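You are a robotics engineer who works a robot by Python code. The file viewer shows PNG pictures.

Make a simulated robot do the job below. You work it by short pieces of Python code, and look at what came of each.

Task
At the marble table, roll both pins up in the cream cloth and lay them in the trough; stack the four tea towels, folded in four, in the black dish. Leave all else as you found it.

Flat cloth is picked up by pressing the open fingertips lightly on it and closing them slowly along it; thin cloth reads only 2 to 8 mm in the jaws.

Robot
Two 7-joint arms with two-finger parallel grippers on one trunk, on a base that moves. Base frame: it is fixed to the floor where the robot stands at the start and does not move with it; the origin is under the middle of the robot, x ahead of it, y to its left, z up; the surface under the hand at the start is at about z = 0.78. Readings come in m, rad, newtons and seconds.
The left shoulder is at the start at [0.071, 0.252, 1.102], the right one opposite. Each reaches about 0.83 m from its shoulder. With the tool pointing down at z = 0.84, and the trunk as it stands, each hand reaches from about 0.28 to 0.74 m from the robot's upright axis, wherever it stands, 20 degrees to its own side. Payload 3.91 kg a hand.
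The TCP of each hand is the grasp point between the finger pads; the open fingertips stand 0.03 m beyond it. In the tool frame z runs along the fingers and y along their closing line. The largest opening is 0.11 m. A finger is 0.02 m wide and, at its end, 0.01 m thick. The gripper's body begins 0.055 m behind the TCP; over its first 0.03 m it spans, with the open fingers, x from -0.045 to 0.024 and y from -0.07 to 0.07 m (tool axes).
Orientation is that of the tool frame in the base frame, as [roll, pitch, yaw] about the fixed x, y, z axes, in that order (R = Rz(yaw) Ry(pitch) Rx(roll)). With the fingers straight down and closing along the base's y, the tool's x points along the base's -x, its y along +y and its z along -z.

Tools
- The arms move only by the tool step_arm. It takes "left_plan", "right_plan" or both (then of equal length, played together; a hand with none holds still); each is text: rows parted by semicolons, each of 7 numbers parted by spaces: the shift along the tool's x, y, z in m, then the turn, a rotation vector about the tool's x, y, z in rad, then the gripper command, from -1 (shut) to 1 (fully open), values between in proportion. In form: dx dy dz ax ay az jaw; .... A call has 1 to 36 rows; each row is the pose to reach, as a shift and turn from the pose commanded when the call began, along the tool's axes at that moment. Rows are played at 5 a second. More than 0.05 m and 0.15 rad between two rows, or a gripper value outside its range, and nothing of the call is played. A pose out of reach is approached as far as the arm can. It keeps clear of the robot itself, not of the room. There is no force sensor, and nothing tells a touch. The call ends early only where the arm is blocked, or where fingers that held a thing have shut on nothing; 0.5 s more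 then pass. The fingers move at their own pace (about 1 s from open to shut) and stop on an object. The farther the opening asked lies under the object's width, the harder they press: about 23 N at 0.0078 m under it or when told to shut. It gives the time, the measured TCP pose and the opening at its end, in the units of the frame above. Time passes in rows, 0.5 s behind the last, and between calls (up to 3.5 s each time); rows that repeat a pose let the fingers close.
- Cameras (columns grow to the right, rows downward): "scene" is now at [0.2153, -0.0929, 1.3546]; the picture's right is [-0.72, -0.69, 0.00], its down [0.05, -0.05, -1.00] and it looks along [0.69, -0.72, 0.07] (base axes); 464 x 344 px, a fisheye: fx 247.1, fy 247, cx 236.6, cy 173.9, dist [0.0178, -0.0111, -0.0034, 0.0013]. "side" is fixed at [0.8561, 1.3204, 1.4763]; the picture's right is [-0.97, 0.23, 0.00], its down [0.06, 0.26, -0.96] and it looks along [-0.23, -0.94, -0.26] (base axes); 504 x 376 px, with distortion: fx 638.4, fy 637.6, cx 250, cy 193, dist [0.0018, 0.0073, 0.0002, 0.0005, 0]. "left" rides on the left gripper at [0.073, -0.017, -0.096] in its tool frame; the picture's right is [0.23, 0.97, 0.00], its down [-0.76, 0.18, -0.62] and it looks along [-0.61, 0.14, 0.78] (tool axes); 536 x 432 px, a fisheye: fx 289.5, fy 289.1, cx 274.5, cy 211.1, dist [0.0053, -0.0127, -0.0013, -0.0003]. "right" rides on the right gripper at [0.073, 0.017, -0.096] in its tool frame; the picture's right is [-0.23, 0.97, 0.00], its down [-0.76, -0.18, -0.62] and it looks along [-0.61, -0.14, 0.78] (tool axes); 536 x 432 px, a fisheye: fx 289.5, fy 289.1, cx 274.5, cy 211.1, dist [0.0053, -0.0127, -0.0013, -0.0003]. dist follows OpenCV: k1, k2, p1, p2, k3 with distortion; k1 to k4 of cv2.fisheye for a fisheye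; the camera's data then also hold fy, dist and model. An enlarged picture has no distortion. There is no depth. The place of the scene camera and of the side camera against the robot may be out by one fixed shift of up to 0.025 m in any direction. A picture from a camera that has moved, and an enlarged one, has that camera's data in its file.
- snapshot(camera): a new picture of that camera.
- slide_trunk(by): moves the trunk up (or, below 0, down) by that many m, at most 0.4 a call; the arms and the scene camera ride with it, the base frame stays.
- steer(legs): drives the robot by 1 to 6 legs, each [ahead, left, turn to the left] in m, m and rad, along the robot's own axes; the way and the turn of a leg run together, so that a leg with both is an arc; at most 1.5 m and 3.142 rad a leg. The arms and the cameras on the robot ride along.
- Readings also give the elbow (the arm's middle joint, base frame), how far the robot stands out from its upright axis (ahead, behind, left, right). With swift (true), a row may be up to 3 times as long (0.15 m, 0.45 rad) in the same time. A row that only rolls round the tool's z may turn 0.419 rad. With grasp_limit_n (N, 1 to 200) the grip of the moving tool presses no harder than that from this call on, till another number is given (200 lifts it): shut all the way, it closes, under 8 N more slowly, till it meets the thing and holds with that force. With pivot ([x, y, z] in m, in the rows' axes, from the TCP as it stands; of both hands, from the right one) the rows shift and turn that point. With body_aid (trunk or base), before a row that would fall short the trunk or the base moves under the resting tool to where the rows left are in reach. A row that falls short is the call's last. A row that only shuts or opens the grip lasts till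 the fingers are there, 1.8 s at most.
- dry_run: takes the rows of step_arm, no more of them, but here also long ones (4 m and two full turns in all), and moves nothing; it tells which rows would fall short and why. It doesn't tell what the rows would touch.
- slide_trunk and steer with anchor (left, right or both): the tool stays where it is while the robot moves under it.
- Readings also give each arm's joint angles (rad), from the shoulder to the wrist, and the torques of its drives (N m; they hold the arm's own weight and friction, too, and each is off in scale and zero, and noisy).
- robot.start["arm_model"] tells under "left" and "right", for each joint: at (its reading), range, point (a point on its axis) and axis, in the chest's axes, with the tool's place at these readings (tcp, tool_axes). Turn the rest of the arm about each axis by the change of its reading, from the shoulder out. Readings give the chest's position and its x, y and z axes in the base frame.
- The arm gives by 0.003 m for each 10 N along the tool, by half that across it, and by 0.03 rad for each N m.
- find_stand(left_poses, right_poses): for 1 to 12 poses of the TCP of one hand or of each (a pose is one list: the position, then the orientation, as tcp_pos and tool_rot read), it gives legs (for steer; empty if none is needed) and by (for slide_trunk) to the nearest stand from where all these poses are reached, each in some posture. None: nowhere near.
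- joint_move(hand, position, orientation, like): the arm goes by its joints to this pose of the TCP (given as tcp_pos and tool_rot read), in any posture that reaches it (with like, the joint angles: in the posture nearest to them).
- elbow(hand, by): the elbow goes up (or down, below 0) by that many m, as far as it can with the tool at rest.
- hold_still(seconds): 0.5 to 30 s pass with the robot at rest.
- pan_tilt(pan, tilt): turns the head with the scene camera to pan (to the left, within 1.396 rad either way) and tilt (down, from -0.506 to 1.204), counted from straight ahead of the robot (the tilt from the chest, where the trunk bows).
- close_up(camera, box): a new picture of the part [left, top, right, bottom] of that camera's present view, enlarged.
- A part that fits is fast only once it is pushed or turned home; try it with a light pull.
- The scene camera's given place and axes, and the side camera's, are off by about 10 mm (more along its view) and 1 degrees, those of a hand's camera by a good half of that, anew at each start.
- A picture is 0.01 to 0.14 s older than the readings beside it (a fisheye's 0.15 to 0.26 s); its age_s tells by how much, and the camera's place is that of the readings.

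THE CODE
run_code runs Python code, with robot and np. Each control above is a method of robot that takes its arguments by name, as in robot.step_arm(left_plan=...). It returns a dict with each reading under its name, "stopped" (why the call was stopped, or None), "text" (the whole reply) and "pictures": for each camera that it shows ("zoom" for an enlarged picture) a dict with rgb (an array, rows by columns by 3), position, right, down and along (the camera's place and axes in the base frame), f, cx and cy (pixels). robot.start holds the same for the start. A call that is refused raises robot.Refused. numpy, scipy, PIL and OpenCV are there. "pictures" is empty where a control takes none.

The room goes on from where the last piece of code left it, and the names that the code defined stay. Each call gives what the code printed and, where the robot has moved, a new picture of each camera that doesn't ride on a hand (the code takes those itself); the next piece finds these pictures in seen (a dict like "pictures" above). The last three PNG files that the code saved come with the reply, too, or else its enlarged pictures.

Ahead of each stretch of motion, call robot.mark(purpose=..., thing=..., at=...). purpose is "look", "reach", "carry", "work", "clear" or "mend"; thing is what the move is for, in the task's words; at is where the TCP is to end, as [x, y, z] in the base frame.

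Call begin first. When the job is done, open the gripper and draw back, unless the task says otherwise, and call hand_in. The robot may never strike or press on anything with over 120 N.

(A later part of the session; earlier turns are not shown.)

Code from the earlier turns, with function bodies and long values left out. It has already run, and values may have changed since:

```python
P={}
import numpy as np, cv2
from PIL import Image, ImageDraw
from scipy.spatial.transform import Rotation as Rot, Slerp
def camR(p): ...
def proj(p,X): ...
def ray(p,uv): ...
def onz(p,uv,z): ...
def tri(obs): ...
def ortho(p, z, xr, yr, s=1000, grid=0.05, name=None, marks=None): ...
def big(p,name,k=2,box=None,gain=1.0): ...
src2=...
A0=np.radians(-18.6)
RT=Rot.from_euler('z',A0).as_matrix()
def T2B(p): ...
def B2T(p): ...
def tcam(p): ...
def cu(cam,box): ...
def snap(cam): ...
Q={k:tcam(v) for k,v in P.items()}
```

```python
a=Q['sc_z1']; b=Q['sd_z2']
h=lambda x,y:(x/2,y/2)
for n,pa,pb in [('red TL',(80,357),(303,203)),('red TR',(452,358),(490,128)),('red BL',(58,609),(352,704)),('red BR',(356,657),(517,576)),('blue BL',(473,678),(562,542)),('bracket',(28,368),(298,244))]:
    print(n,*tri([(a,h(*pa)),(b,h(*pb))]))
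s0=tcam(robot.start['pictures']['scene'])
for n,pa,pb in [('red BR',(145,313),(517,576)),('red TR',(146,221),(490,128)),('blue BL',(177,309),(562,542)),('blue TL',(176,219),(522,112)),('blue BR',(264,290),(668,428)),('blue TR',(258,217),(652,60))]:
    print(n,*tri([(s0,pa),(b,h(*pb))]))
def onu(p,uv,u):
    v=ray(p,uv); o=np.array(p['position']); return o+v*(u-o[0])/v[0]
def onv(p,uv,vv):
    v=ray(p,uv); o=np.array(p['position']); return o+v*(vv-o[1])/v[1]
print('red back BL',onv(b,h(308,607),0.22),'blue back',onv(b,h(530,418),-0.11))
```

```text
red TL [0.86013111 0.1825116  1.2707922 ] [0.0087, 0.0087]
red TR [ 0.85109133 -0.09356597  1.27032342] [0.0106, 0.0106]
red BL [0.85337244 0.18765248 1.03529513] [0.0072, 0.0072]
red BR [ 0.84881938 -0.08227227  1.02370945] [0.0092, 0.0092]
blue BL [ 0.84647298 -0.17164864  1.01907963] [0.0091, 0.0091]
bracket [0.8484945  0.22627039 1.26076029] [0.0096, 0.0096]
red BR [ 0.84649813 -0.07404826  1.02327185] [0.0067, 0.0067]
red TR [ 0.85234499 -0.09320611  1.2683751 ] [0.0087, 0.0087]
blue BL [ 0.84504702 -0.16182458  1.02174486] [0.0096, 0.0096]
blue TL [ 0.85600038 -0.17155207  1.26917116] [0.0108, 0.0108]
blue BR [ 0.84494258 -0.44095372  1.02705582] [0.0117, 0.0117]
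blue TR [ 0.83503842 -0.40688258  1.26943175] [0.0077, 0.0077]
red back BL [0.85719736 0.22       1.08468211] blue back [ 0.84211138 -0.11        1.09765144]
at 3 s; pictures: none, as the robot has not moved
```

```python
src3='''
from scipy.optimize import least_squares
AM=robot.start['arm_model']
def _rod(a,t):
    K=np.array([[0,-a[2],a[1]],[a[2],0,-a[0]],[-a[1],a[0],0]]); return np.eye(3)+np.sin(t)*K+(1-np.cos(t))*K@K
_AX={h:[np.array(a)/np.linalg.norm(a) for a in AM[h]['axis']] for h in AM}
_PT={h:np.array(AM[h]['point']) for h in AM}
def fk_chest(h,q):
    m=AM[h]; R=np.eye(3); t=np.zeros(3); pts=[]; axs=[]
    for i in range(7):
        pts.append(R@_PT[h][i]+t); axs.append(R@_AX[h][i])
        Ri=_rod(_AX[h][i],q[i]-m['at'][i]); ti=_PT[h][i]-Ri@_PT[h][i]
        t=R@ti+t; R=R@Ri
    return R@np.array(m['tcp'])+t, R@np.array(m['tool_axes']).T, np.array(pts), np.array(axs)
def chest_of(r):
    return B2T(r['chest position']), RT.T@np.array(r['chest axes']).T
def fk(h,q,ch):
    p,R,pts,axs=fk_chest(h,q); return ch[0]+ch[1]@p, ch[1]@R, ch[0]+pts@ch[1].T, axs@ch[1].T
def ik(h,p,R,ch,q0,w=0.01,qref=None,marg=0.03):
    rg=np.array(AM[h]['range']); lo=rg[:,0]+marg; hi=rg[:,1]-marg
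    qref=np.array(q0 if qref is None else qref)
    def f(q):
        pp,RR,_,_=fk(h,q,ch)
        return np.r_[(pp-p)*10,Rot.from_matrix(RR@R.T).as_rotvec()*2,w*(q-qref)]
    def J(q):
        pp,RR,pts,axs=fk(h,q,ch)
        return np.vstack([np.cross(axs,pp-pts).T*10,axs.T*2,w*np.eye(7)])
    s=least_squares(f,np.clip(q0,lo+1e-4,hi-1e-4),jac=J,bounds=(lo,hi),max_nfev=80)
    e=f(s.x); return s.x,np.linalg.norm(e[:3])/10,np.linalg.norm(e[3:6])/2
RD=np.diag([-1.,1.,-1.])
def ori(yaw=0,fwd=0,left=0):
    # table frame: tool down, turned by yaw (deg); then fingertips leaned forward (+u) and to the left (+v)
    return Rot.from_euler('x',left,degrees=True).as_matrix()@Rot.from_euler('y',-fwd,degrees=True).as_matrix()@Rot.from_euler('z',yaw,degrees=True).as_matrix()@RD
def pose_of(r,h):
    return B2T(r[h+'_tcp_pos']), RT.T@Rot.from_euler('xyz',r[h+'_tool_rot']).as_matrix()
def base_pose(p,R):
    return [float(x) for x in T2B(p)], [float(x) for x in Rot.from_matrix(RT@R).as_euler('xyz')]
def chest_at(u,v,hd=0,x=0.0531,z=1.1116,pitch=0.5174):
    Rz=Rot.from_euler('z',hd).as_matrix()
    return np.array([u,v,0])+Rz@np.array([x,0,z]), Rz@Rot.from_euler('y',pitch).as_matrix()
'''
open('h.py','a').write(src3); exec(src3)
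np.set_printoptions(precision=3,suppress=True,linewidth=160)
S=robot.start; ch=chest_of(S)
for hnd in ['left','right']:
    p,R,pts,_=fk(hnd,S[hnd+'_joint angles'],ch); print(p,pose_of(S,hnd)[0],pts[3],B2T(S[hnd+'_elbow']))
    print(fk_chest(hnd,np.zeros(7)))
def bp(p,R): a,b=base_pose(p,R); return a+b
print(robot.find_stand(right_poses=[bp([0.82,-0.245,0.82],ori(90)),bp([0.705,-0.29,0.81],ori(90)),bp([0.37,-0.06,0.81],ori(-90))],left_poses=[bp([0.37,0.14,0.81],ori(-90)),bp([0.68,0.14,0.81],ori(-90))])['text'])
print(robot.find_stand(right_poses=[bp([0.82,-0.245,0.82],ori(90))])['text'])
```

```text
[0.361 0.058 1.313] [0.362 0.059 1.313] [0.209 0.282 1.35 ] [0.209 0.283 1.35 ]
(array([ 0.02 ,  0.252, -0.83 ]), array([[-1., -0.,  0.],
       [-0.,  1., -0.],
       [-0., -0., -1.]]), array([[ 0.02 ,  0.182,  0.   ],
       [ 0.02 ,  0.252,  0.   ],
       [ 0.02 ,  0.252, -0.1  ],
       [ 0.05 ,  0.252, -0.333],
       [ 0.02 ,  0.252, -0.431],
       [ 0.02 ,  0.252, -0.64 ],
       [ 0.02 ,  0.252, -0.695]]), array([[ 0., -1.,  0.],
       [ 1.,  0.,  0.],
       [-0.,  0.,  1.],
       [ 0., -1.,  0.],
       [-0.,  0.,  1.],
       [ 0., -1.,  0.],
       [-0.,  0.,  1.]]))
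[ 0.38  -0.2    1.352] [ 0.38  -0.2    1.352] [ 0.188 -0.386  1.387] [ 0.189 -0.385  1.387]
(array([ 0.02 , -0.252, -0.83 ]), array([[-1., -0.,  0.],
       [-0.,  1.,  0.],
       [-0.,  0., -1.]]), array([[ 0.02 , -0.182,  0.   ],
       [ 0.02 , -0.252,  0.   ],
       [ 0.02 , -0.252, -0.1  ],
       [ 0.05 , -0.252, -0.333],
       [ 0.02 , -0.252, -0.431],
       [ 0.02 , -0.252, -0.64 ],
       [ 0.02 , -0.252, -0.695]]), array([[ 0., -1.,  0.],
       [-1.,  0., -0.],
       [ 0.,  0., -1.],
       [ 0., -1., -0.],
       [ 0.,  0., -1.],
       [ 0., -1., -0.],
       [ 0.,  0., -1.]]))
legs: [[0.15, -0.225, 0.0], [0.0, 0.0, 0.262]]
by: 0.0
legs: [[0.15, -0.075, 0.0]]
by: 0.0
at 3 s; pictures: scene, side
```

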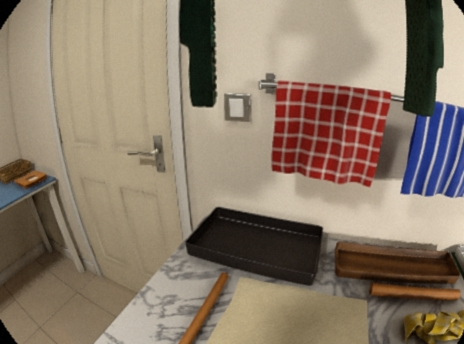

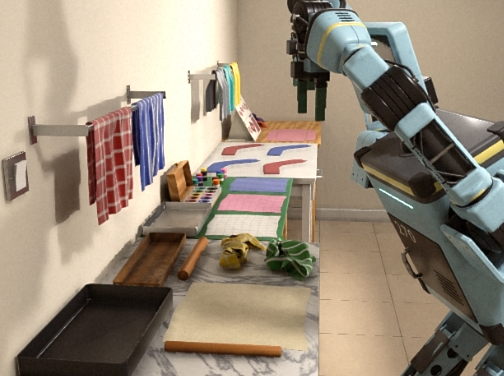

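```python
src4='''
RG=np.array(AM['left']['range'])
def nat(h):
    return np.array([0.6,0.7,-0.3,1.6,0,-1.0,0]) if h=='left' else np.array([0.6,0.7,0.3,1.6,0,-1.0,0])
def ikbest(h,p,R,ch,n=8,seed=0,qref=None):
    rs=np.random.RandomState(seed); out=[]
    qr=nat(h) if qref is None else np.array(qref)
    for i in range(n):
        q0=qr+(rs.randn(7)*np.array([.5,.4,.6,.3,.8,.5,1.5]) if i else 0)
        q,ep,er=ik(h,np.array(p,float),R,ch,q0,w=0.02,qref=qr)
        out.append((ep*200+er*30+0.1*np.linalg.norm(q-qr),q,ep,er))
    out.sort(key=lambda a:a[0]); return out[0][1:]
'''
open('h.py','a').write(src4); exec(src4)
ch=chest_at(0.09,0.03)
for hnd,n,p,R in [('left','pinA',[0.55,0.26,0.80],ori(0)),('left','pinA place',[0.55,0.04,0.80],ori(-90)),('left','pinA place+',[0.55,0.04,0.80],ori(90)),
  ('right','pinB',[0.705,-0.295,0.80],ori(90)),('right','pinB-',[0.705,-0.295,0.80],ori(-90)),('right','B place',[0.59,0.04,0.80],ori(90)),
  ('left','far',[0.68,0.14,0.81],ori(-90)),('right','far',[0.68,-0.06,0.81],ori(90)),
  ('left','near',[0.37,0.14,0.81],ori(-90)),('right','near',[0.37,-0.06,0.81],ori(90)),
  ('left','nearup',[0.47,0.14,0.98],ori(-90)),('right','nearup',[0.47,-0.06,0.98],ori(90)),
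  ('left','tail',[0.70,0.14,0.83],ori(-90,-20)),('right','tail',[0.70,-0.06,0.83],ori(90,-20)),
  ('right','trough',[0.82,-0.245,0.81],ori(90)),('right','trough10',[0.82,-0.245,0.81],ori(90,15)),('right','trough25',[0.82,-0.245,0.81],ori(90,25))]:
    q,ep,er=ikbest(hnd,p,R,ch); print(hnd,n,q,round(ep,4),round(er,3),'elbow',fk(hnd,q,ch)[2][3])
```

```text
left pinA [ 1.128  0.625 -0.67   1.965  0.922 -1.977  0.849] 0.0 0.0 elbow [0.341 0.461 0.885]
left pinA place [ 1.343  0.126 -1.003  1.682  0.81  -1.977 -0.402] 0.0 0.0 elbow [0.416 0.299 0.887]
left pinA place+ [ 1.342  0.126 -1.003  1.681  0.81  -1.977  2.739] 0.0001 0.001 elbow [0.416 0.299 0.887]
right pinB [ 1.335  0.359 -0.326  1.211  0.515 -1.928 -1.402] 0.0 0.0 elbow [ 0.41  -0.33   0.907]
right pinB- [ 1.342 -0.073  0.358  1.211 -0.336 -1.971  1.238] 0.0 0.0 elbow [ 0.424 -0.208  0.896]
right B place [ 1.343 -0.008 -0.891  1.47   0.667 -1.977 -0.567] 0.0 0.0 elbow [ 0.418 -0.196  0.89 ]
left far [ 1.393  0.102 -0.637  1.288  0.582 -1.959 -0.948] 0.0 0.0 elbow [0.432 0.298 0.907]
right far [ 1.375  0.017 -0.573  1.255  0.474 -1.977 -0.981] 0.0 0.0 elbow [ 0.429 -0.211  0.903]
left near [ 1.286  0.543 -1.243  2.456  1.01  -1.977  0.108] 0.0 0.0 elbow [0.376 0.43  0.893]
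right near [ 1.319  0.476 -1.283  2.418  1.013 -1.977  0.152] 0.0 0.0 elbow [ 0.388 -0.349  0.893]
left nearup [ 1.862  0.517 -1.096  2.19   1.617 -1.977  0.065] 0.0 0.0 elbow [0.458 0.423 1.047]
right nearup [ 1.87   0.453 -1.114  2.158  1.603 -1.977  0.096] 0.0 0.0 elbow [ 0.467 -0.343  1.048]
left tail [ 1.721 -0.018 -0.789  0.622  0.883 -1.977 -1.086] 0.0 0.001 elbow [0.478 0.255 1.002]
right tail [ 1.722 -0.103 -0.657  0.544  0.726 -1.977 -1.117] 0.0001 0.0 elbow [ 0.476 -0.17   1.006]
right trough [ 1.84   0.034  0.01   0.19  -0.002 -1.452 -1.605] 0.0133 0.062 elbow [ 0.49  -0.234  1.049]
right trough10 [ 1.575  0.117 -0.218  0.721  0.237 -1.497 -1.516] 0.0001 0.0 elbow [ 0.463 -0.254  0.965]
right trough25 [ 1.435  0.204 -0.321  0.991  0.326 -1.415 -1.421] 0.0 0.0 elbow [ 0.438 -0.28   0.925]
at 3 s; pictures: none, as the robot has not moved
```

```python
src5='''
ST={}
def upd(r,show=True):
    ST['r']=r
    if 'chest position' in r: ST['ch']=chest_of(r)
    for h in ['left','right']:
        if h+'_tcp_pos' in r:
            ST[h]=pose_of(r,h); ST[h+'q']=np.array(r[h+'_joint angles']); ST[h+'gap']=r[h+'_finger_gap']; ST[h+'tq']=np.array(r[h+'_joint torques'])
    if 'robot x, y, heading' in r:
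        x,y,hd=r['robot x, y, heading']; b=B2T([x,y,0]); ST['base']=np.array([b[0],b[1],hd-A0])
    if show:
        print('t',r.get('time_s'),'stopped:',r.get('stopped'),'base',ST['base'],'chest',ST['ch'][0],'pitch %.3f'%np.arcsin(-ST['ch'][1][2,0]))
        for h in ['left','right']:
            print(' ',h,np.round(ST[h][0],4).tolist(),'z',ST[h][1][:,2],'y',ST[h][1][:,1],'gap',ST[h+'gap'],'q',np.round(ST[h+'q'],2),'elb',B2T(r[h+'_elbow']))
    return r
def drive(u,v,hd=0.0,**kw):
    b=ST['base']; th=hd-b[2]; c,s=np.cos(b[2]),np.sin(b[2])
    d=np.array([[c,s],[-s,c]])@np.array([u-b[0],v-b[1]])
    if abs(th)>1e-4:
        V=np.array([[np.sin(th),-(1-np.cos(th))],[1-np.cos(th),np.sin(th)]])/th; d=np.linalg.solve(V,d)
    return upd(robot.steer(legs=[[float(d[0]),float(d[1]),float(th)]],**kw))
def mark(purpose,thing,p):
    robot.mark(purpose=purpose,thing=thing,at=[round(float(x),3) for x in T2B(p)])
'''
open('h.py','a').write(src5); exec(src5)
upd(robot.start,False)
mark('reach','pins',[0.55,0.26,0.80])
r=upd(robot.slide_trunk(by=0.09)); print(r['trunk travel left (down, up)'],r['stands out'])
```

```text
t 3.9 stopped: the arm was blocked (arm near the robot's body); the commanded pose is now the measured one base [-0.001  0.001  0.325] chest [0.05  0.017 1.112] pitch 0.517
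  left [0.3615, 0.0586, 1.3129] z [ 0.006 -0.017 -1.   ] y [-0.332  0.943 -0.018] gap 0.11 q [ 2.92 -0.06 -1.38  1.05  2.31 -2.01  1.4 ] elb [0.209 0.283 1.35 ]
  right [0.3804, -0.2001, 1.3519] z [ 0.002 -0.001 -1.   ] y [-0.324  0.946 -0.002] gap 0.11 q [ 0.66  2.55  0.56  1.56 -0.46  2.01 -2.66] elb [ 0.189 -0.385  1.387]
[-0.366, 0.148] [0.41, 0.3, 0.31, 0.51]
at 4 s; pictures: scene, side
```

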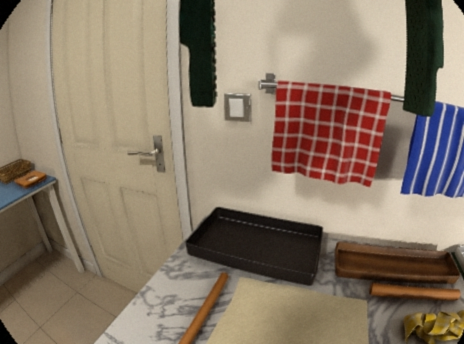

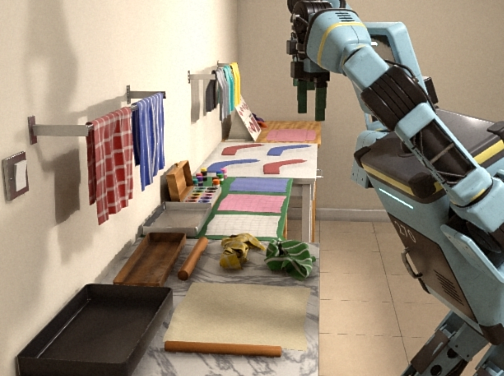

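```python
src6='''
def nat(h):
    return np.array([0.7,1.0,-1.0,1.6,1.0,-1.3,0.0])
CMD={}
def jmove(h,p,R,like=None):
    a,b=base_pose(p,R); kw={}
    if like is not None: kw['like']=[float(x) for x in like]
    r=upd(robot.joint_move(hand=h,position=a,orientation=b,**kw))
    CMD[h]=ST[h]
    return r
'''
open('h.py','a').write(src6); exec(src6)
ch=ST['ch']
Rz=Rot.from_euler('z',0.33).as_matrix()
p=Rz@np.array([0.44,0.24,0.95]); R=Rz@ori(0)
for hnd,pp,RR in [('left',p,R),('right',Rz@np.array([0.55,-0.31,0.95]),Rz@ori(90))]:
  for qr in [nat('left'),[0.7,1.0,1.0,1.6,-1.0,-1.3,0.0]]:
    q,ep,er=ikbest(hnd,pp,RR,ch,qref=qr); print(hnd,q,ep,er,fk(hnd,q,ch)[2][3])
```

```text
left [ 1.664  0.855 -0.926  2.103  1.483 -1.977  1.146] 3.51283217204651e-05 0.0002051260571313718 [0.123 0.555 1.021]
left [-0.181  2.473  0.591  2.103 -1.103  1.004 -2.175] 3.6276716542417546e-05 0.00043599034369479575 [0.108 0.506 1.293]
right [ 1.712  0.773 -0.893  1.617  1.301 -1.977 -0.88 ] 1.9763182443184096e-05 0.00015151435678088617 [ 0.447 -0.343  1.026]
right [ 1.711  0.773 -0.892  1.617  1.3   -1.977 -0.88 ] 6.013232130395322e-05 0.0006725362761691856 [ 0.447 -0.343  1.026]
at 4 s; pictures: none, as the robot has not moved
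```

```python
src7='''
WQ=np.array([0.5,0.5,0.5,0.2,0.4,3.0,0.3])
def ik(h,p,R,ch,q0,w=0.01,qref=None,marg=0.03,wq=WQ):
    lo=RG[:,0]+marg; hi=RG[:,1]-marg
    qref=np.array(q0 if qref is None else qref); W=w*np.asarray(wq)
    def f(q):
        pp,RR,_,_=fk(h,q,ch)
        return np.r_[(pp-p)*10,Rot.from_matrix(RR@R.T).as_rotvec()*2,W*(q-qref)]
    def J(q):
        pp,RR,pts,axs=fk(h,q,ch)
        return np.vstack([np.cross(axs,pp-pts).T*10,axs.T*2,np.diag(W)])
    s=least_squares(f,np.clip(q0,lo+1e-4,hi-1e-4),jac=J,bounds=(lo,hi),max_nfev=80)
    e=f(s.x); return s.x,np.linalg.norm(e[:3])/10,np.linalg.norm(e[3:6])/2
def nat(h):
    return np.array([1.2,0.8,-1.0,1.6,1.0,-1.65,0.0])
'''
open('h.py','a').write(src7); exec(src7)
q,ep,er=ikbest('left',p,R,ch); print(q,ep,er,fk('left',q,ch)[2][3])
mark('reach','thin pin',p)
r=jmove('left',p,R,like=q)
```

```text
[ 2.031  0.957 -1.379  2.103  1.617 -1.713  1.152] 5.998362109996648e-06 5.876742217863741e-05 [0.11  0.572 1.095]
t 6.8 stopped: None base [-0.001  0.001  0.325] chest [0.05  0.017 1.112] pitch 0.517
  left [0.3388, 0.3701, 0.9502] z [ 0.006 -0.004 -1.   ] y [-0.327  0.945 -0.006] gap 0.11 q [ 1.99  0.96 -1.33  2.11  1.6  -1.73  1.15] elb [0.109 0.572 1.087]
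  right [0.3806, -0.2003, 1.3519] z [ 0.002 -0.001 -1.   ] y [-0.324  0.946 -0.002] gap 0.11 q [ 0.66  2.55  0.56  1.56 -0.46  2.01 -2.66] elb [ 0.189 -0.385  1.387]
at 7 s; pictures: scene, side
```

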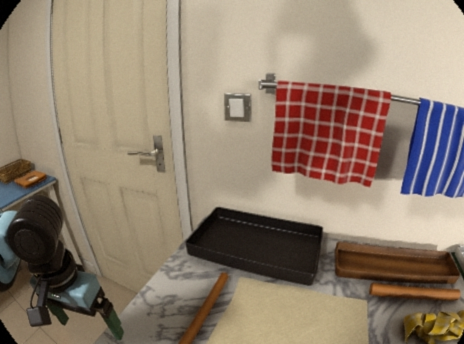

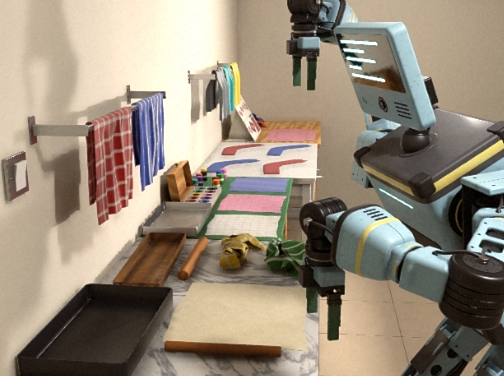

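```python
p=Rz@np.array([0.55,-0.31,0.95]); R=Rz@ori(90)
q,ep,er=ikbest('right',p,R,ST['ch']); print(q)
mark('reach','thick pin',p)
r=jmove('right',p,R,like=q)
r=upd(robot.slide_trunk(by=0.09)); print(r['trunk travel left (down, up)'],r['stands out'])
```

```text
[ 2.043  0.877 -1.393  1.617  1.549 -1.715 -0.84 ]
t 12.8 stopped: None base [-0.001  0.001  0.325] chest [0.05  0.017 1.112] pitch 0.517
  left [0.3384, 0.3696, 0.9501] z [ 0.003  0.003 -1.   ] y [-0.327  0.945  0.002] gap 0.11 q [ 1.99  0.95 -1.33  2.11  1.6  -1.74  1.16] elb [0.11  0.571 1.088]
  right [0.6211, -0.1149, 0.9495] z [-0.002 -0.005 -1.   ] y [-0.945 -0.327  0.004] gap 0.11 q [ 2.07  0.88 -1.43  1.61  1.56 -1.7  -0.84] elb [ 0.446 -0.366  1.102]
t 14.5 stopped: None base [-0.001  0.001  0.325] chest [0.025 0.008 1.206] pitch 0.344
  left [0.3387, 0.3699, 1.039] z [-0.001 -0.002 -1.   ] y [-0.322  0.947 -0.002] gap 0.11 q [ 1.52  0.83 -0.98  2.    1.45 -1.94  1.08] elb [0.107 0.544 1.122]
  right [0.6214, -0.1148, 1.0381] z [-0.    -0.001 -1.   ] y [-0.945 -0.327  0.001] gap 0.11 q [ 1.59  0.74 -0.97  1.49  1.29 -1.92 -0.95] elb [ 0.43  -0.337  1.132]
[-0.456, 0.058] [0.62, 0.28, 0.56, 0.54]
at 14 s; pictures: scene, side
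```

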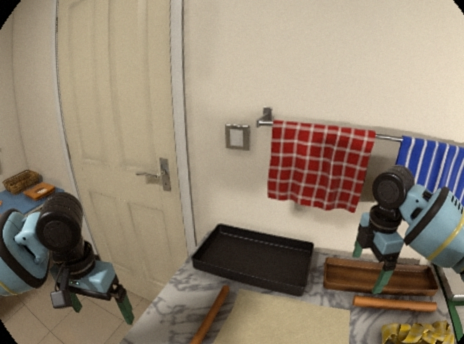

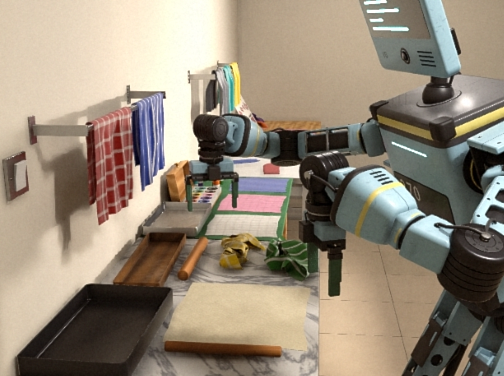

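```python
mark('reach','pins',[0.57,0.26,1.04])
r=drive(0.12,0.02,-0.012)
r=upd(robot.pan_tilt(pan=0.0,tilt=1.1),False); print(r['stopped'],r['head pan, tilt'])
for c in ['scene','left','right']:
    Q[c+'2']=snap(c)
print(Q['scene2']['position'],Q['scene2']['along'])
ortho(Q['scene2'],0.78,(0.28,1.05),(-0.62,0.5),s=1000,name='a.png')
big(Q['left2'],'b.png',1.5);big(Q['right2'],'c.png',1.5)
```

```text
t 16.3 stopped: None base [ 0.119  0.017 -0.011] chest [0.145 0.018 1.206] pitch 0.344
  left [0.5606, 0.2563, 1.0394] z [-0.002 -0.002 -1.   ] y [ 0.006  1.    -0.002] gap 0.11 q [ 1.52  0.83 -0.98  2.    1.45 -1.94  1.08] elb [0.399 0.497 1.122]
  right [0.6678, -0.2948, 1.0391] z [ 0.002 -0.002 -1.   ] y [-1.     0.002 -0.002] gap 0.11 q [ 1.6   0.74 -0.97  1.49  1.29 -1.92 -0.94] elb [ 0.414 -0.442  1.133]
None [-0.002, 1.1]
[0.279 0.017 1.322] [ 0.454 -0.006 -0.891]
at 18 s; pictures: scene, side, a.png, b.png, c.png
```

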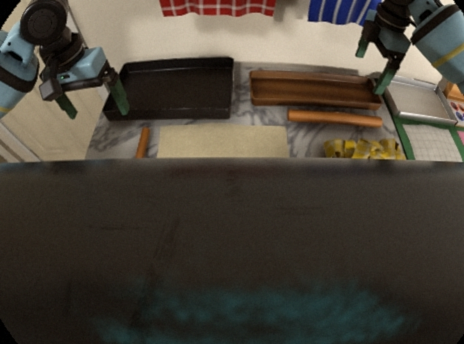

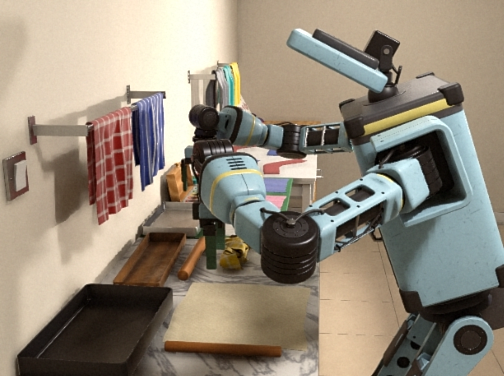

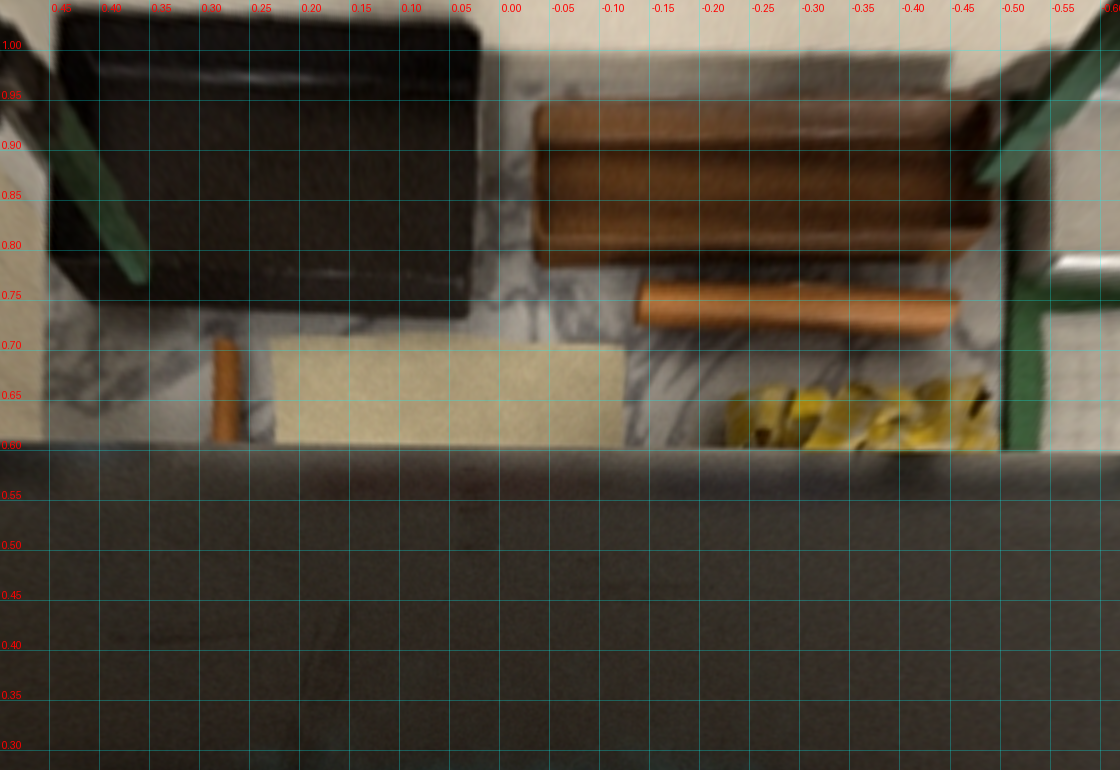

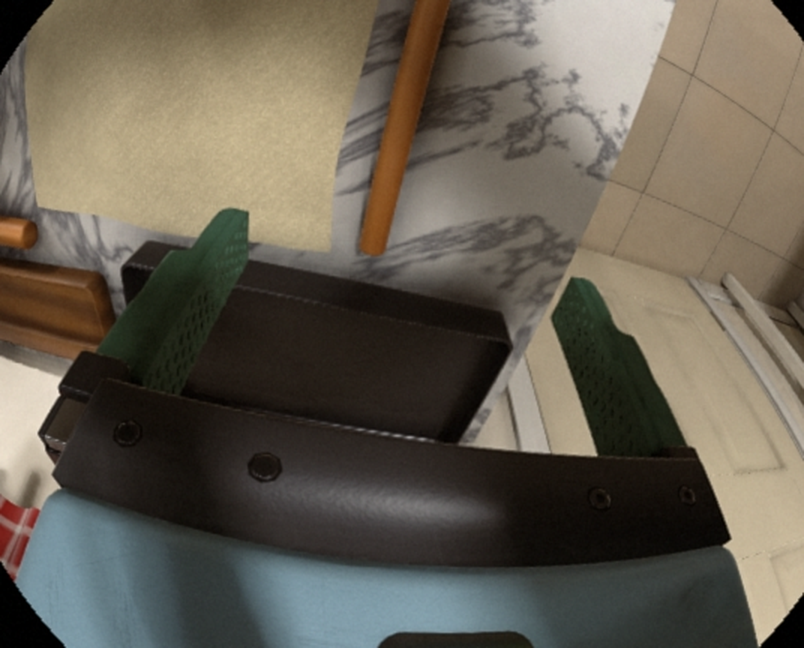

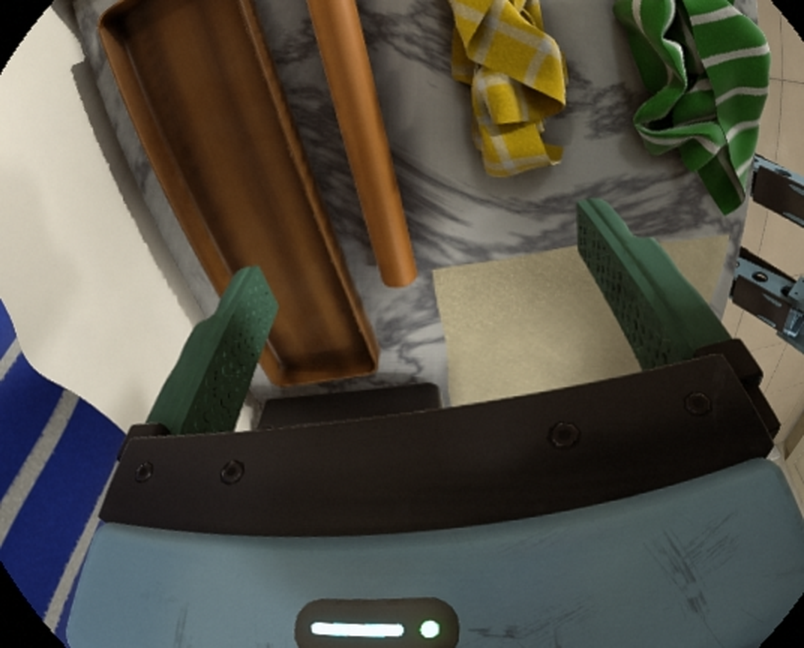

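```python
mark('look','marble table',ST['left'][0])
r=upd(robot.pan_tilt(pan=0.0,tilt=0.78),False); print(r['stopped'],r['head pan, tilt'])
Q['scene3']=snap('scene')
for k in Q:
    Q[k]['cam']={'s0':'scene','si':'side','sc':'scene','le':'left','ri':'right','r_':'right','l_':'left','sd':'side'}[k[:2]]
src8='''
CAL={c:np.zeros(6) for c in ['left','right','scene','side']}
def cal(p,x=None):
    x=CAL[p['cam']] if x is None else x
    q=dict(p); R=camR(p).T
    q['position']=np.array(p['position'])+R@x[3:6]
    R2=R@Rot.from_rotvec(x[:3]).as_matrix()
    q['right'],q['down'],q['along']=R2[:,0],R2[:,1],R2[:,2]
    return q
def cu(cam,box):
    r=robot.close_up(camera=cam,box=[int(b) for b in box]); p=tcam(r['pictures']['zoom']); p['cam']=cam; return p
def snap(cam):
    r=robot.snapshot(camera=cam); p=tcam(r['pictures'][cam]); p['cam']=cam; return p
def lrays(p,uv):
    Rm=camR(p); return np.array([Rm@ray(p,a) for a in uv])
_sift=cv2.SIFT_create(contrastThreshold=0.02)
def feats(p,z=0.78,excl=()):
    xr=(0.33,0.96); yr=(-0.50,0.445); s=1000
    im=np.array(ortho(cal(p),z,xr,yr,s=s,grid=None))
    hsv=cv2.cvtColor(im,cv2.COLOR_RGB2HSV)
    m=((hsv[...,1]<60)&(hsv[...,2]>45)).astype(np.uint8)
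    m=cv2.morphologyEx(m,cv2.MORPH_CLOSE,np.ones((5,5),np.uint8))
    m=cv2.erode(m,np.ones((17,17),np.uint8))
    g=cv2.GaussianBlur(cv2.cvtColor(im,cv2.COLOR_RGB2GRAY),(0,0),1.2).astype(np.float32)
    g=g/(cv2.GaussianBlur(g,(0,0),12)+5)
    return g,m
def match(pa,pb,fa,fb,z=0.78,R=14,S=28,thr=0.8):
    ga,ma=fa; gb,mb=fb; out=[]
    for r in range(R+S,ga.shape[0]-R-S,16):
        for c in range(R+S,ga.shape[1]-R-S,16):
            if ma[r-8:r+9,c-8:c+9].min()==0: continue
            t=ga[r-R:r+R+1,c-R:c+R+1]
            gx,gy=np.gradient(t); ev=np.linalg.eigvalsh([[np.mean(gx*gx),np.mean(gx*gy)],[np.mean(gx*gy),np.mean(gy*gy)]])
            if ev[0]<6e-5: continue
            res=cv2.matchTemplate(gb[r-R-S:r+R+S+1,c-R-S:c+R+S+1],t,cv2.TM_CCOEFF_NORMED)
            _,mx,_,(j,i)=cv2.minMaxLoc(res)
            if mx<thr or i in(0,2*S) or j in (0,2*S) or mb[r+i-S,c+j-S]==0: continue
            di=(res[i-1,j]-res[i+1,j])/(2*(res[i-1,j]-2*res[i,j]+res[i+1,j])); dj=(res[i,j-1]-res[i,j+1])/(2*(res[i,j-1]-2*res[i,j]+res[i,j+1]))
            out.append([0.96-r/1000,0.445-c/1000,0.96-(r+i+di-S)/1000,0.445-(c+j+dj-S)/1000])
    if not out: return None
    out=np.array(out); res=[]
    for p,xy in [(pa,out[:,:2]),(pb,out[:,2:])]:
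        q=cal(p); d=np.c_[xy,np.full(len(xy),z)]-q['position']; d=d@camR(q).T; res.append(d/np.linalg.norm(d,axis=1)[:,None])
    return res
'''
open('h.py','a').write(src8); exec(src8)
import itertools
keys=['left1','right1','l_z1','r_z1','left2','right2','scene1','scene3']
F={k:feats(Q[k]) for k in keys}
M={}
for a,b in itertools.combinations(keys,2):
    m=match(Q[a],Q[b],F[a],F[b])
    if m is not None and len(m[0])>=4: M[a,b]=m
print({k:len(v[0]) for k,v in M.items()})
```

```text
None [-0.002, 0.782]
{('left1', 'right1'): 119, ('left1', 'l_z1'): 136, ('left1', 'r_z1'): 40, ('left1', 'left2'): 70, ('left1', 'right2'): 37, ('left1', 'scene1'): 82, ('left1', 'scene3'): 130, ('right1', 'l_z1'): 104, ('right1', 'r_z1'): 60, ('right1', 'left2'): 62, ('right1', 'right2'): 58, ('right1', 'scene1'): 79, ('right1', 'scene3'): 118, ('l_z1', 'r_z1'): 40, ('l_z1', 'left2'): 91, ('l_z1', 'right2'): 36, ('l_z1', 'scene1'): 102, ('l_z1', 'scene3'): 149, ('r_z1', 'left2'): 16, ('r_z1', 'right2'): 52, ('r_z1', 'scene1'): 21, ('r_z1', 'scene3'): 60, ('left2', 'right2'): 26, ('left2', 'scene1'): 91, ('left2', 'scene3'): 87, ('right2', 'scene1'): 29, ('right2', 'scene3'): 49, ('scene1', 'scene3'): 79}
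at 19 s; pictures: scene, side
```

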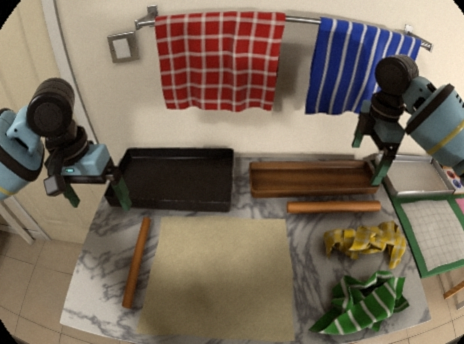

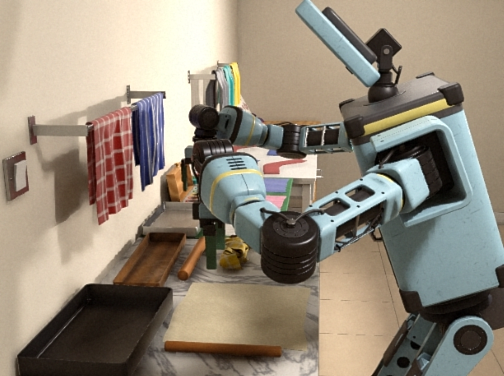

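```python
src9='''
def bundle(M,Q,groups,extra=None,z0=0.78,zs=0.01):
    cams=['left','right','scene']; G=sorted(set(groups.values()))
    def unpack(x):
        return x[0],{c:x[1+6*i:7+6*i] for i,c in enumerate(cams)},{g:x[19+6*i:25+6*i] for i,g in enumerate(G)}
    def pts(k,d,z,C,D):
        q=cal(Q[k],C[Q[k]['cam']]); dd=D[groups[k]]
        w=d@camR(q)@Rot.from_rotvec(dd[:3]).as_matrix().T; o=q['position']+dd[3:]
        return (o+w*((z-o[2])/w[:,2])[:,None])[:,:2]
    def f(x):
        z,C,D=unpack(x); r=[]
        for (a,b),(da,db) in M.items():
            e=(pts(a,da,z,C,D)-pts(b,db,z,C,D))/0.001
            n=np.linalg.norm(e,axis=1,keepdims=True); e=e/np.sqrt(np.sqrt(1+n*n))
            r.append(e.ravel()*min(1,np.sqrt(25/len(da))))
        r.append([(z-z0)/zs])
        for c in cams:
            r.append(C[c][:3]/(0.012 if c=='scene' else 0.007)); r.append(C[c][3:]/(0.012 if c=='scene' else 0.004))
        for g in G:
            r.append(D[g][:3]/(0.002 if g.startswith('s') else 0.005)); r.append(D[g][3:]/(0.0015 if g.startswith('s') else 0.002))
        if extra: r.append(extra(C))
        return np.concatenate(r)
    s=least_squares(f,np.r_[z0,np.zeros(18+6*len(G))],x_scale=0.01)
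    z,C,D=unpack(s.x)
    e=np.concatenate([np.linalg.norm(pts(a,da,z,C,D)-pts(b,db,z,C,D),axis=1) for (a,b),(da,db) in M.items()])
    cov=np.linalg.inv(s.jac.T@s.jac)
    print('z',z,'+-',np.sqrt(cov[0,0]),'median err',np.median(e))
    return z,C,D
'''
open('h.py','a').write(src9); exec(src9)
groups={'left1':'l1','l_z1':'l1','right1':'r1','r_z1':'r1','left2':'l2','right2':'r2','scene1':'s1','scene3':'s3'}
z,C,D=bundle(M,Q,groups)
for k,v in {**C,**D}.items(): print(k,np.round(v*1000,1))
for c in C: CAL[c]=C[c]
def fingers(hnd,pose=None,gap=None):
    p,R=ST[hnd] if pose is None else pose; g=(ST[hnd+'gap'] if gap is None else gap)/2
    return np.array([p+R@np.array([sx*0.01,sy*(g+t),0.03]) for sy in(-1,1) for sx in(-1,1) for t in (0,0.01)])
ims=[]
for hnd in ['left','right']:
    uv=proj(Q[hnd+'2'],fingers(hnd))
    for s in (0,4):
        c=uv[s:s+4].mean(0); zz=cu(hnd,[c[0]-35,c[1]-30,c[0]+35,c[1]+40]); Q[f'fz_{hnd}{s}']=zz
        I=Image.fromarray(np.clip(zz['rgb']*1.5,0,255).astype(np.uint8)); Dr=ImageDraw.Draw(I)
        for col,pp in [((255,0,0),zz),((0,255,255),cal(zz))]:
            for a in proj(pp,fingers(hnd)[s:s+4]): Dr.ellipse([a[0]-3,a[1]-3,a[0]+3,a[1]+3],outline=col)
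        ims.append(np.array(I))
Image.fromarray(np.vstack([np.hstack(ims[:2]),np.hstack(ims[2:])])).save('a.png')
```

```text
z 0.7891087100769129 +- 0.003559565108620852 median err 0.0009362720289373468
left [-1.5 -0.7  7.6 -3.1  0.6  4.4]
right [-5.3 -1.9 -0.4 -2.4  4.8  2.5]
scene [-2.7  0.4 -0.8 17.4  2.7 -4.5]
l1 [-0.5 -3.3  0.8  2.9  1.7 -2. ]
l2 [ 3.9  2.6 -4.  -2.3 -1.3  1.2]
r1 [ 1.  -1.2 -5.4  0.9 -0.3 -2. ]
r2 [ 1.  -2.   4.9  0.4  0.4  2.3]
s1 [ 0.  -1.3  0.3 -0.4  0.8  1.7]
s3 [ 0.2  1.3 -0.4 -0.6 -1.1 -1.6]
at 19 s; pictures: a.png
```

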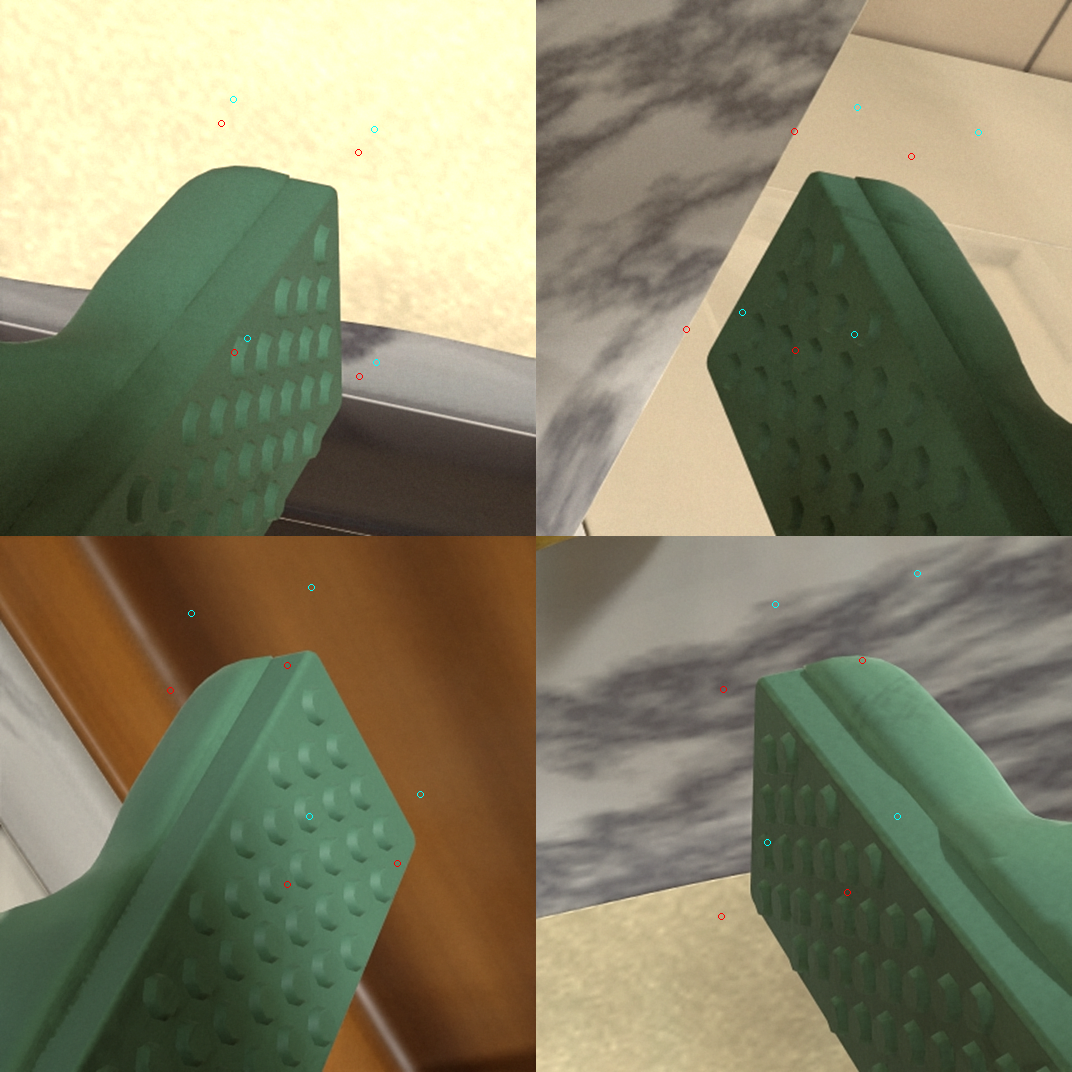

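```python
FO=[('fz_left0',(336,187),(0.01,-0.055)),('fz_left0',(342,407),(-0.01,-0.055)),('fz_left4',(280,171),(0.01,0.055)),('fz_left4',(170,362),(-0.01,0.055)),
    ('fz_right0',(313,114),(0.01,-0.055)),('fz_right0',(417,307),(-0.01,-0.055)),('fz_right4',(220,144),(0.01,0.055)),('fz_right4',(214,361),(-0.01,0.055))]
FP={h:ST[h] for h in ['left','right']}
def extra(C):
    r=[]
    for k,uv,(x,y) in FO:
        c=Q[k]['cam']; p,R=FP[c]; r.append((proj(cal(Q[k],C[c]),p+R@np.array([x,y,0.03]))-uv)/5)
    return np.concatenate(r)
z,C,D=bundle(M,Q,groups,extra)
for k,v in {**C,**D}.items(): print(k,np.round(v*1000,1))
print(extra(C)*5)
for c in C: CAL[c]=C[c]
ZT=z
ortho(cal(Q['left2']),ZT+0.0125,(0.38,0.75),(0.15,0.38),s=1500,name='a.png',grid=0.02)
ortho(cal(Q['right2']),ZT+0.017,(0.6,0.95),(-0.5,0.0),s=1500,name='b.png',grid=0.02)
Q['sc_z3']=cu('scene',[60,135,430,344])
ortho(cal(Q['sc_z3']),ZT,(0.30,1.0),(-0.52,0.46),s=1200,name='c.png')
```

```text
z 0.7848605858949401 +- 0.002096257375608058 median err 0.0009457240821494365
left [-1.6 -0.   4.7 -0.2 -3.5  4. ]
right [-5.1 -1.  -2.  -1.9  0.5  0.5]
scene [-2.1  0.2 -2.1 16.3  6.4 -7.2]
l1 [-0.5 -3.5 -0.9  2.7  1.6 -0.9]
l2 [ 4.6  2.3 -5.3 -1.9 -2.1  0.8]
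r1 [ 0.1 -2.1 -6.4  1.2 -1.1 -1.2]
r2 [ 1.8 -1.3  4.1  0.5  2.5  1.2]
s1 [ 0.3 -1.1  0.7 -1.   1.2  2.2]
s3 [-0.3  1.2 -0.6 -0.5 -1.7 -2.2]
[ 1.461 -2.518  0.004  5.745  0.654 -6.379 -1.474  3.114 -1.444 -2.621  2.666  3.814 -0.441 -6.851 -0.245  5.151]
at 19 s; pictures: a.png, b.png, c.png
```

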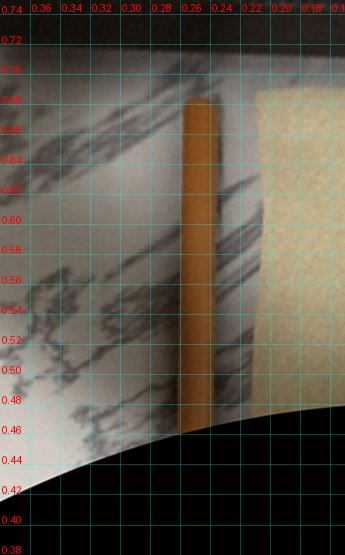

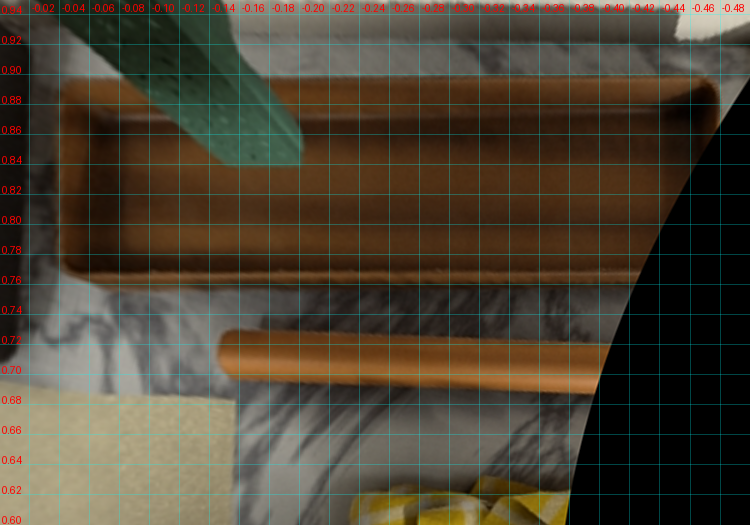

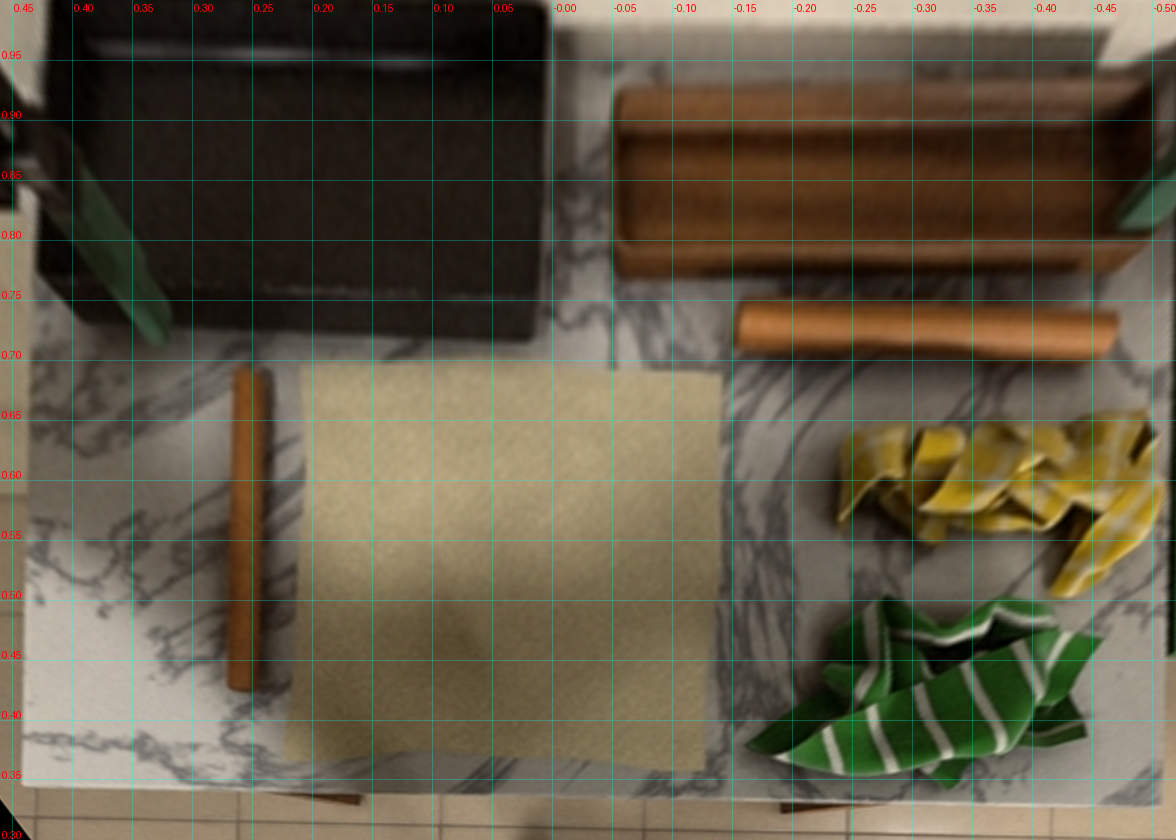

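```python
a=cu('right',[290,10,390,125]); b=cu('right',[410,20,520,150]); c=cu('scene',[150,75,290,125]); 
Image.fromarray(np.hstack([a['rgb'],b['rgb']])).save('a.png')
d=cu('side',[80,100,140,230]); e=cu('side',[80,100,135,140])
Image.fromarray(np.hstack([d['rgb'],e['rgb']])).save('b.png')
```

```text
at 19 s; pictures: a.png, b.png
```

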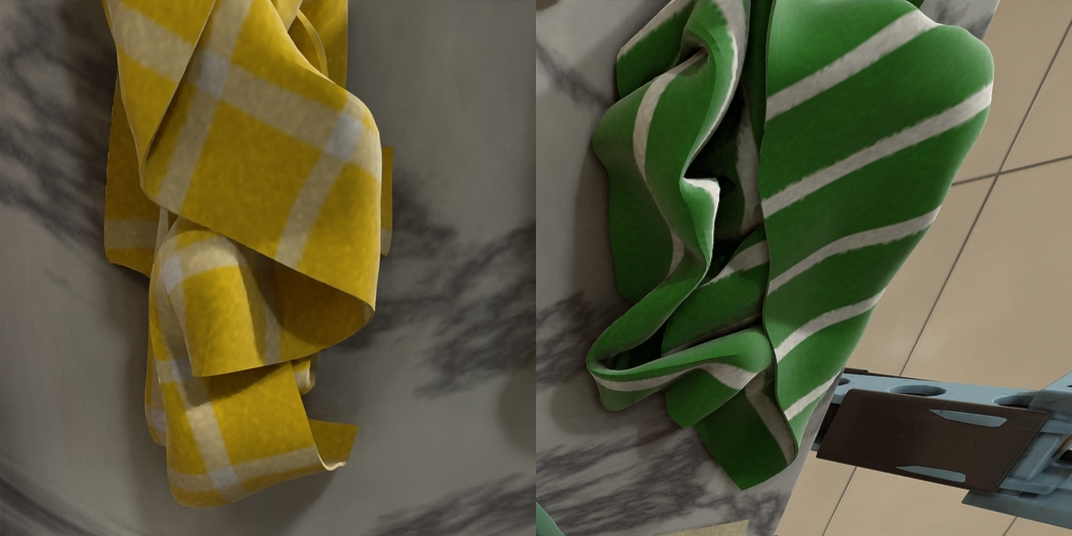

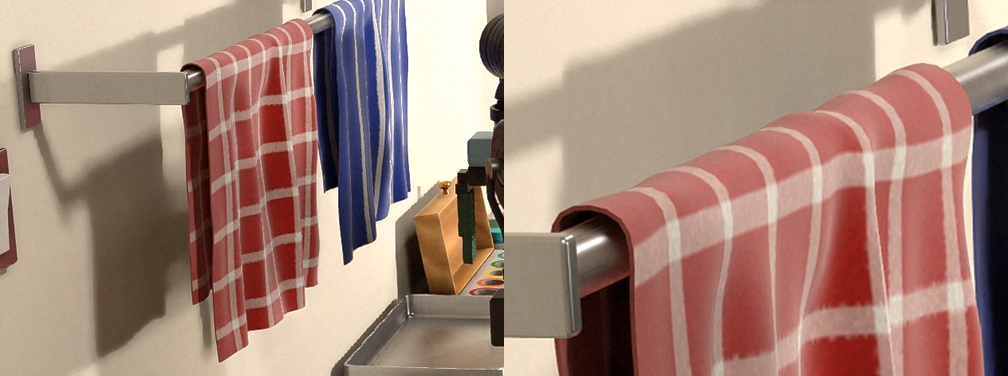

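```python
src10='''
from scipy.interpolate import PchipInterpolator
JAW={'left':0.11,'right':0.11}
def sync(h): CMD[h]=(ST[h][0].copy(),ST[h][1].copy())
def traj(h,keys,lin=False):
    # keys: (rows, p, R, gap); None keeps the former value
    p0,R0=CMD[h]; ts=[0]; Ps=[p0]; Rs=[np.zeros(3)]; Gs=[JAW[h]]
    for k in keys:
        n,p,R,g=(list(k)+[None]*4)[:4]
        ts.append(ts[-1]+n); Ps.append(Ps[-1] if p is None else np.array(p,float))
        Rs.append(Rs[-1] if R is None else Rot.from_matrix(R0.T@R).as_rotvec()); Gs.append(Gs[-1] if g is None else g)
    t=np.arange(1,ts[-1]+1)
    def ip(Y):
        Y=np.array(Y)
        if lin or len(ts)==2: return np.stack([np.interp(t,ts,Y[:,i]) for i in range(Y.shape[1])],1)
        return PchipInterpolator(ts,Y)(t)
    Pp=ip(Ps); Rv=ip(Rs); G=np.interp(t,ts,Gs)
    return [(Pp[i],R0@Rot.from_rotvec(Rv[i]).as_matrix(),G[i]) for i in range(len(t))]
def rows(h,tr):
    p0,R0=CMD[h]
    return '; '.join(' '.join('%.5f'%x for x in np.r_[R0.T@(p-p0),Rot.from_matrix(R0.T@R).as_rotvec(),np.clip(g/0.055-1,-1,1)]) for p,R,g in tr)
def steps(h,tr):
    pp,RR=CMD[h]; a=b=0
    for p,R,g in tr:
        a=max(a,np.linalg.norm(p-pp)); b=max(b,Rot.from_matrix(RR.T@R).magnitude()); pp,RR=p,R
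    return round(a,3),round(b,3)
def play(L=None,R=None,dry=False,show=True,**kw):
    T={h:t for h,t in (('left',L),('right',R)) if t is not None}
    n=max(len(t) for t in T.values())
    for h in T: T[h]=T[h]+[T[h][-1]]*(n-len(T[h]))
    args={h+'_plan':rows(h,T[h]) for h in T}
    if dry:
        print(n,'rows',{h:steps(h,T[h]) for h in T}); r=robot.dry_run(**args); print(r['text']); return r
    r=upd(robot.step_arm(**args,**kw),show)
    for h in T:
        p,Rr,g=T[h][-1]; CMD[h]=(p,Rr); JAW[h]=g
        if show: print('  ',h,'err mm',np.round((ST[h][0]-p)*1000,1),'rot',np.round(Rot.from_matrix(ST[h][1]@Rr.T).as_rotvec(),3),'tq',ST[h+'tq'])
    if r['stopped']:
        print('STOPPED',r['text'])
        for h in T: sync(h)
    return r
def go(L=None,R=None,lin=False,**kw):
    return play(None if L is None else traj('left',L,lin),None if R is None else traj('right',R,lin),**kw)
'''
open('h.py','a').write(src10); exec(src10)
sync('left'); sync('right')
ZT=0.785
L=[(3,[0.552,0.251,0.95],ori(-1),0.07),(3,[0.548,0.249,0.875],ori(-1.2),0.055)]
Rr=[(3,[0.695,-0.298,0.95],ori(88.5),0.07),(3,[0.705,-0.30,0.885],ori(87.6),0.055)]
go(L,Rr,dry=True)
mark('reach','pins',[0.705,-0.30,0.885])
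r=go(L,Rr)
Q['left3']=snap('left'); Q['right3']=snap('right')
ortho(cal(Q['left3']),ZT+0.0125,(0.45,0.75),(0.17,0.33),s=2000,name='a.png',grid=0.02,marks=fingers('left'))
ortho(cal(Q['right3']),ZT+0.0165,(0.62,0.80),(-0.42,-0.1),s=2000,name='b.png',grid=0.02,marks=fingers('right'))
```

```text
6 rows {'left': (np.float64(0.032), 0.004), 'right': (np.float64(0.035), 0.009)}
every row is in reach
t 20.6 stopped: None base [ 0.119  0.017 -0.011] chest [0.145 0.018 1.205] pitch 0.344
  left [0.5474, 0.2486, 0.8749] z [ 0.003  0.004 -1.   ] y [0.019 1.    0.004] gap 0.0551 q [ 1.31  0.86 -1.24  1.97  1.16 -1.59  1.03] elb [0.37  0.501 1.071]
  right [0.7048, -0.3005, 0.8847] z [-0.002  0.    -1.   ] y [-0.999  0.042  0.002] gap 0.0551 q [ 1.45  0.64 -1.12  1.2   1.17 -1.58 -1.06] elb [ 0.418 -0.413  1.084]
   left err mm [-0.6 -0.4 -0.1] rot [ 0.004 -0.003  0.002] tq [15.48  4.12  5.26  5.56  0.19 -0.1   0.03]
   right err mm [-0.2 -0.5 -0.3] rot [0.    0.002 0.   ] tq [17.93  2.84  7.18  2.34 -0.09  0.09 -0.05]
at 21 s; pictures: scene, side, a.png, b.png
```

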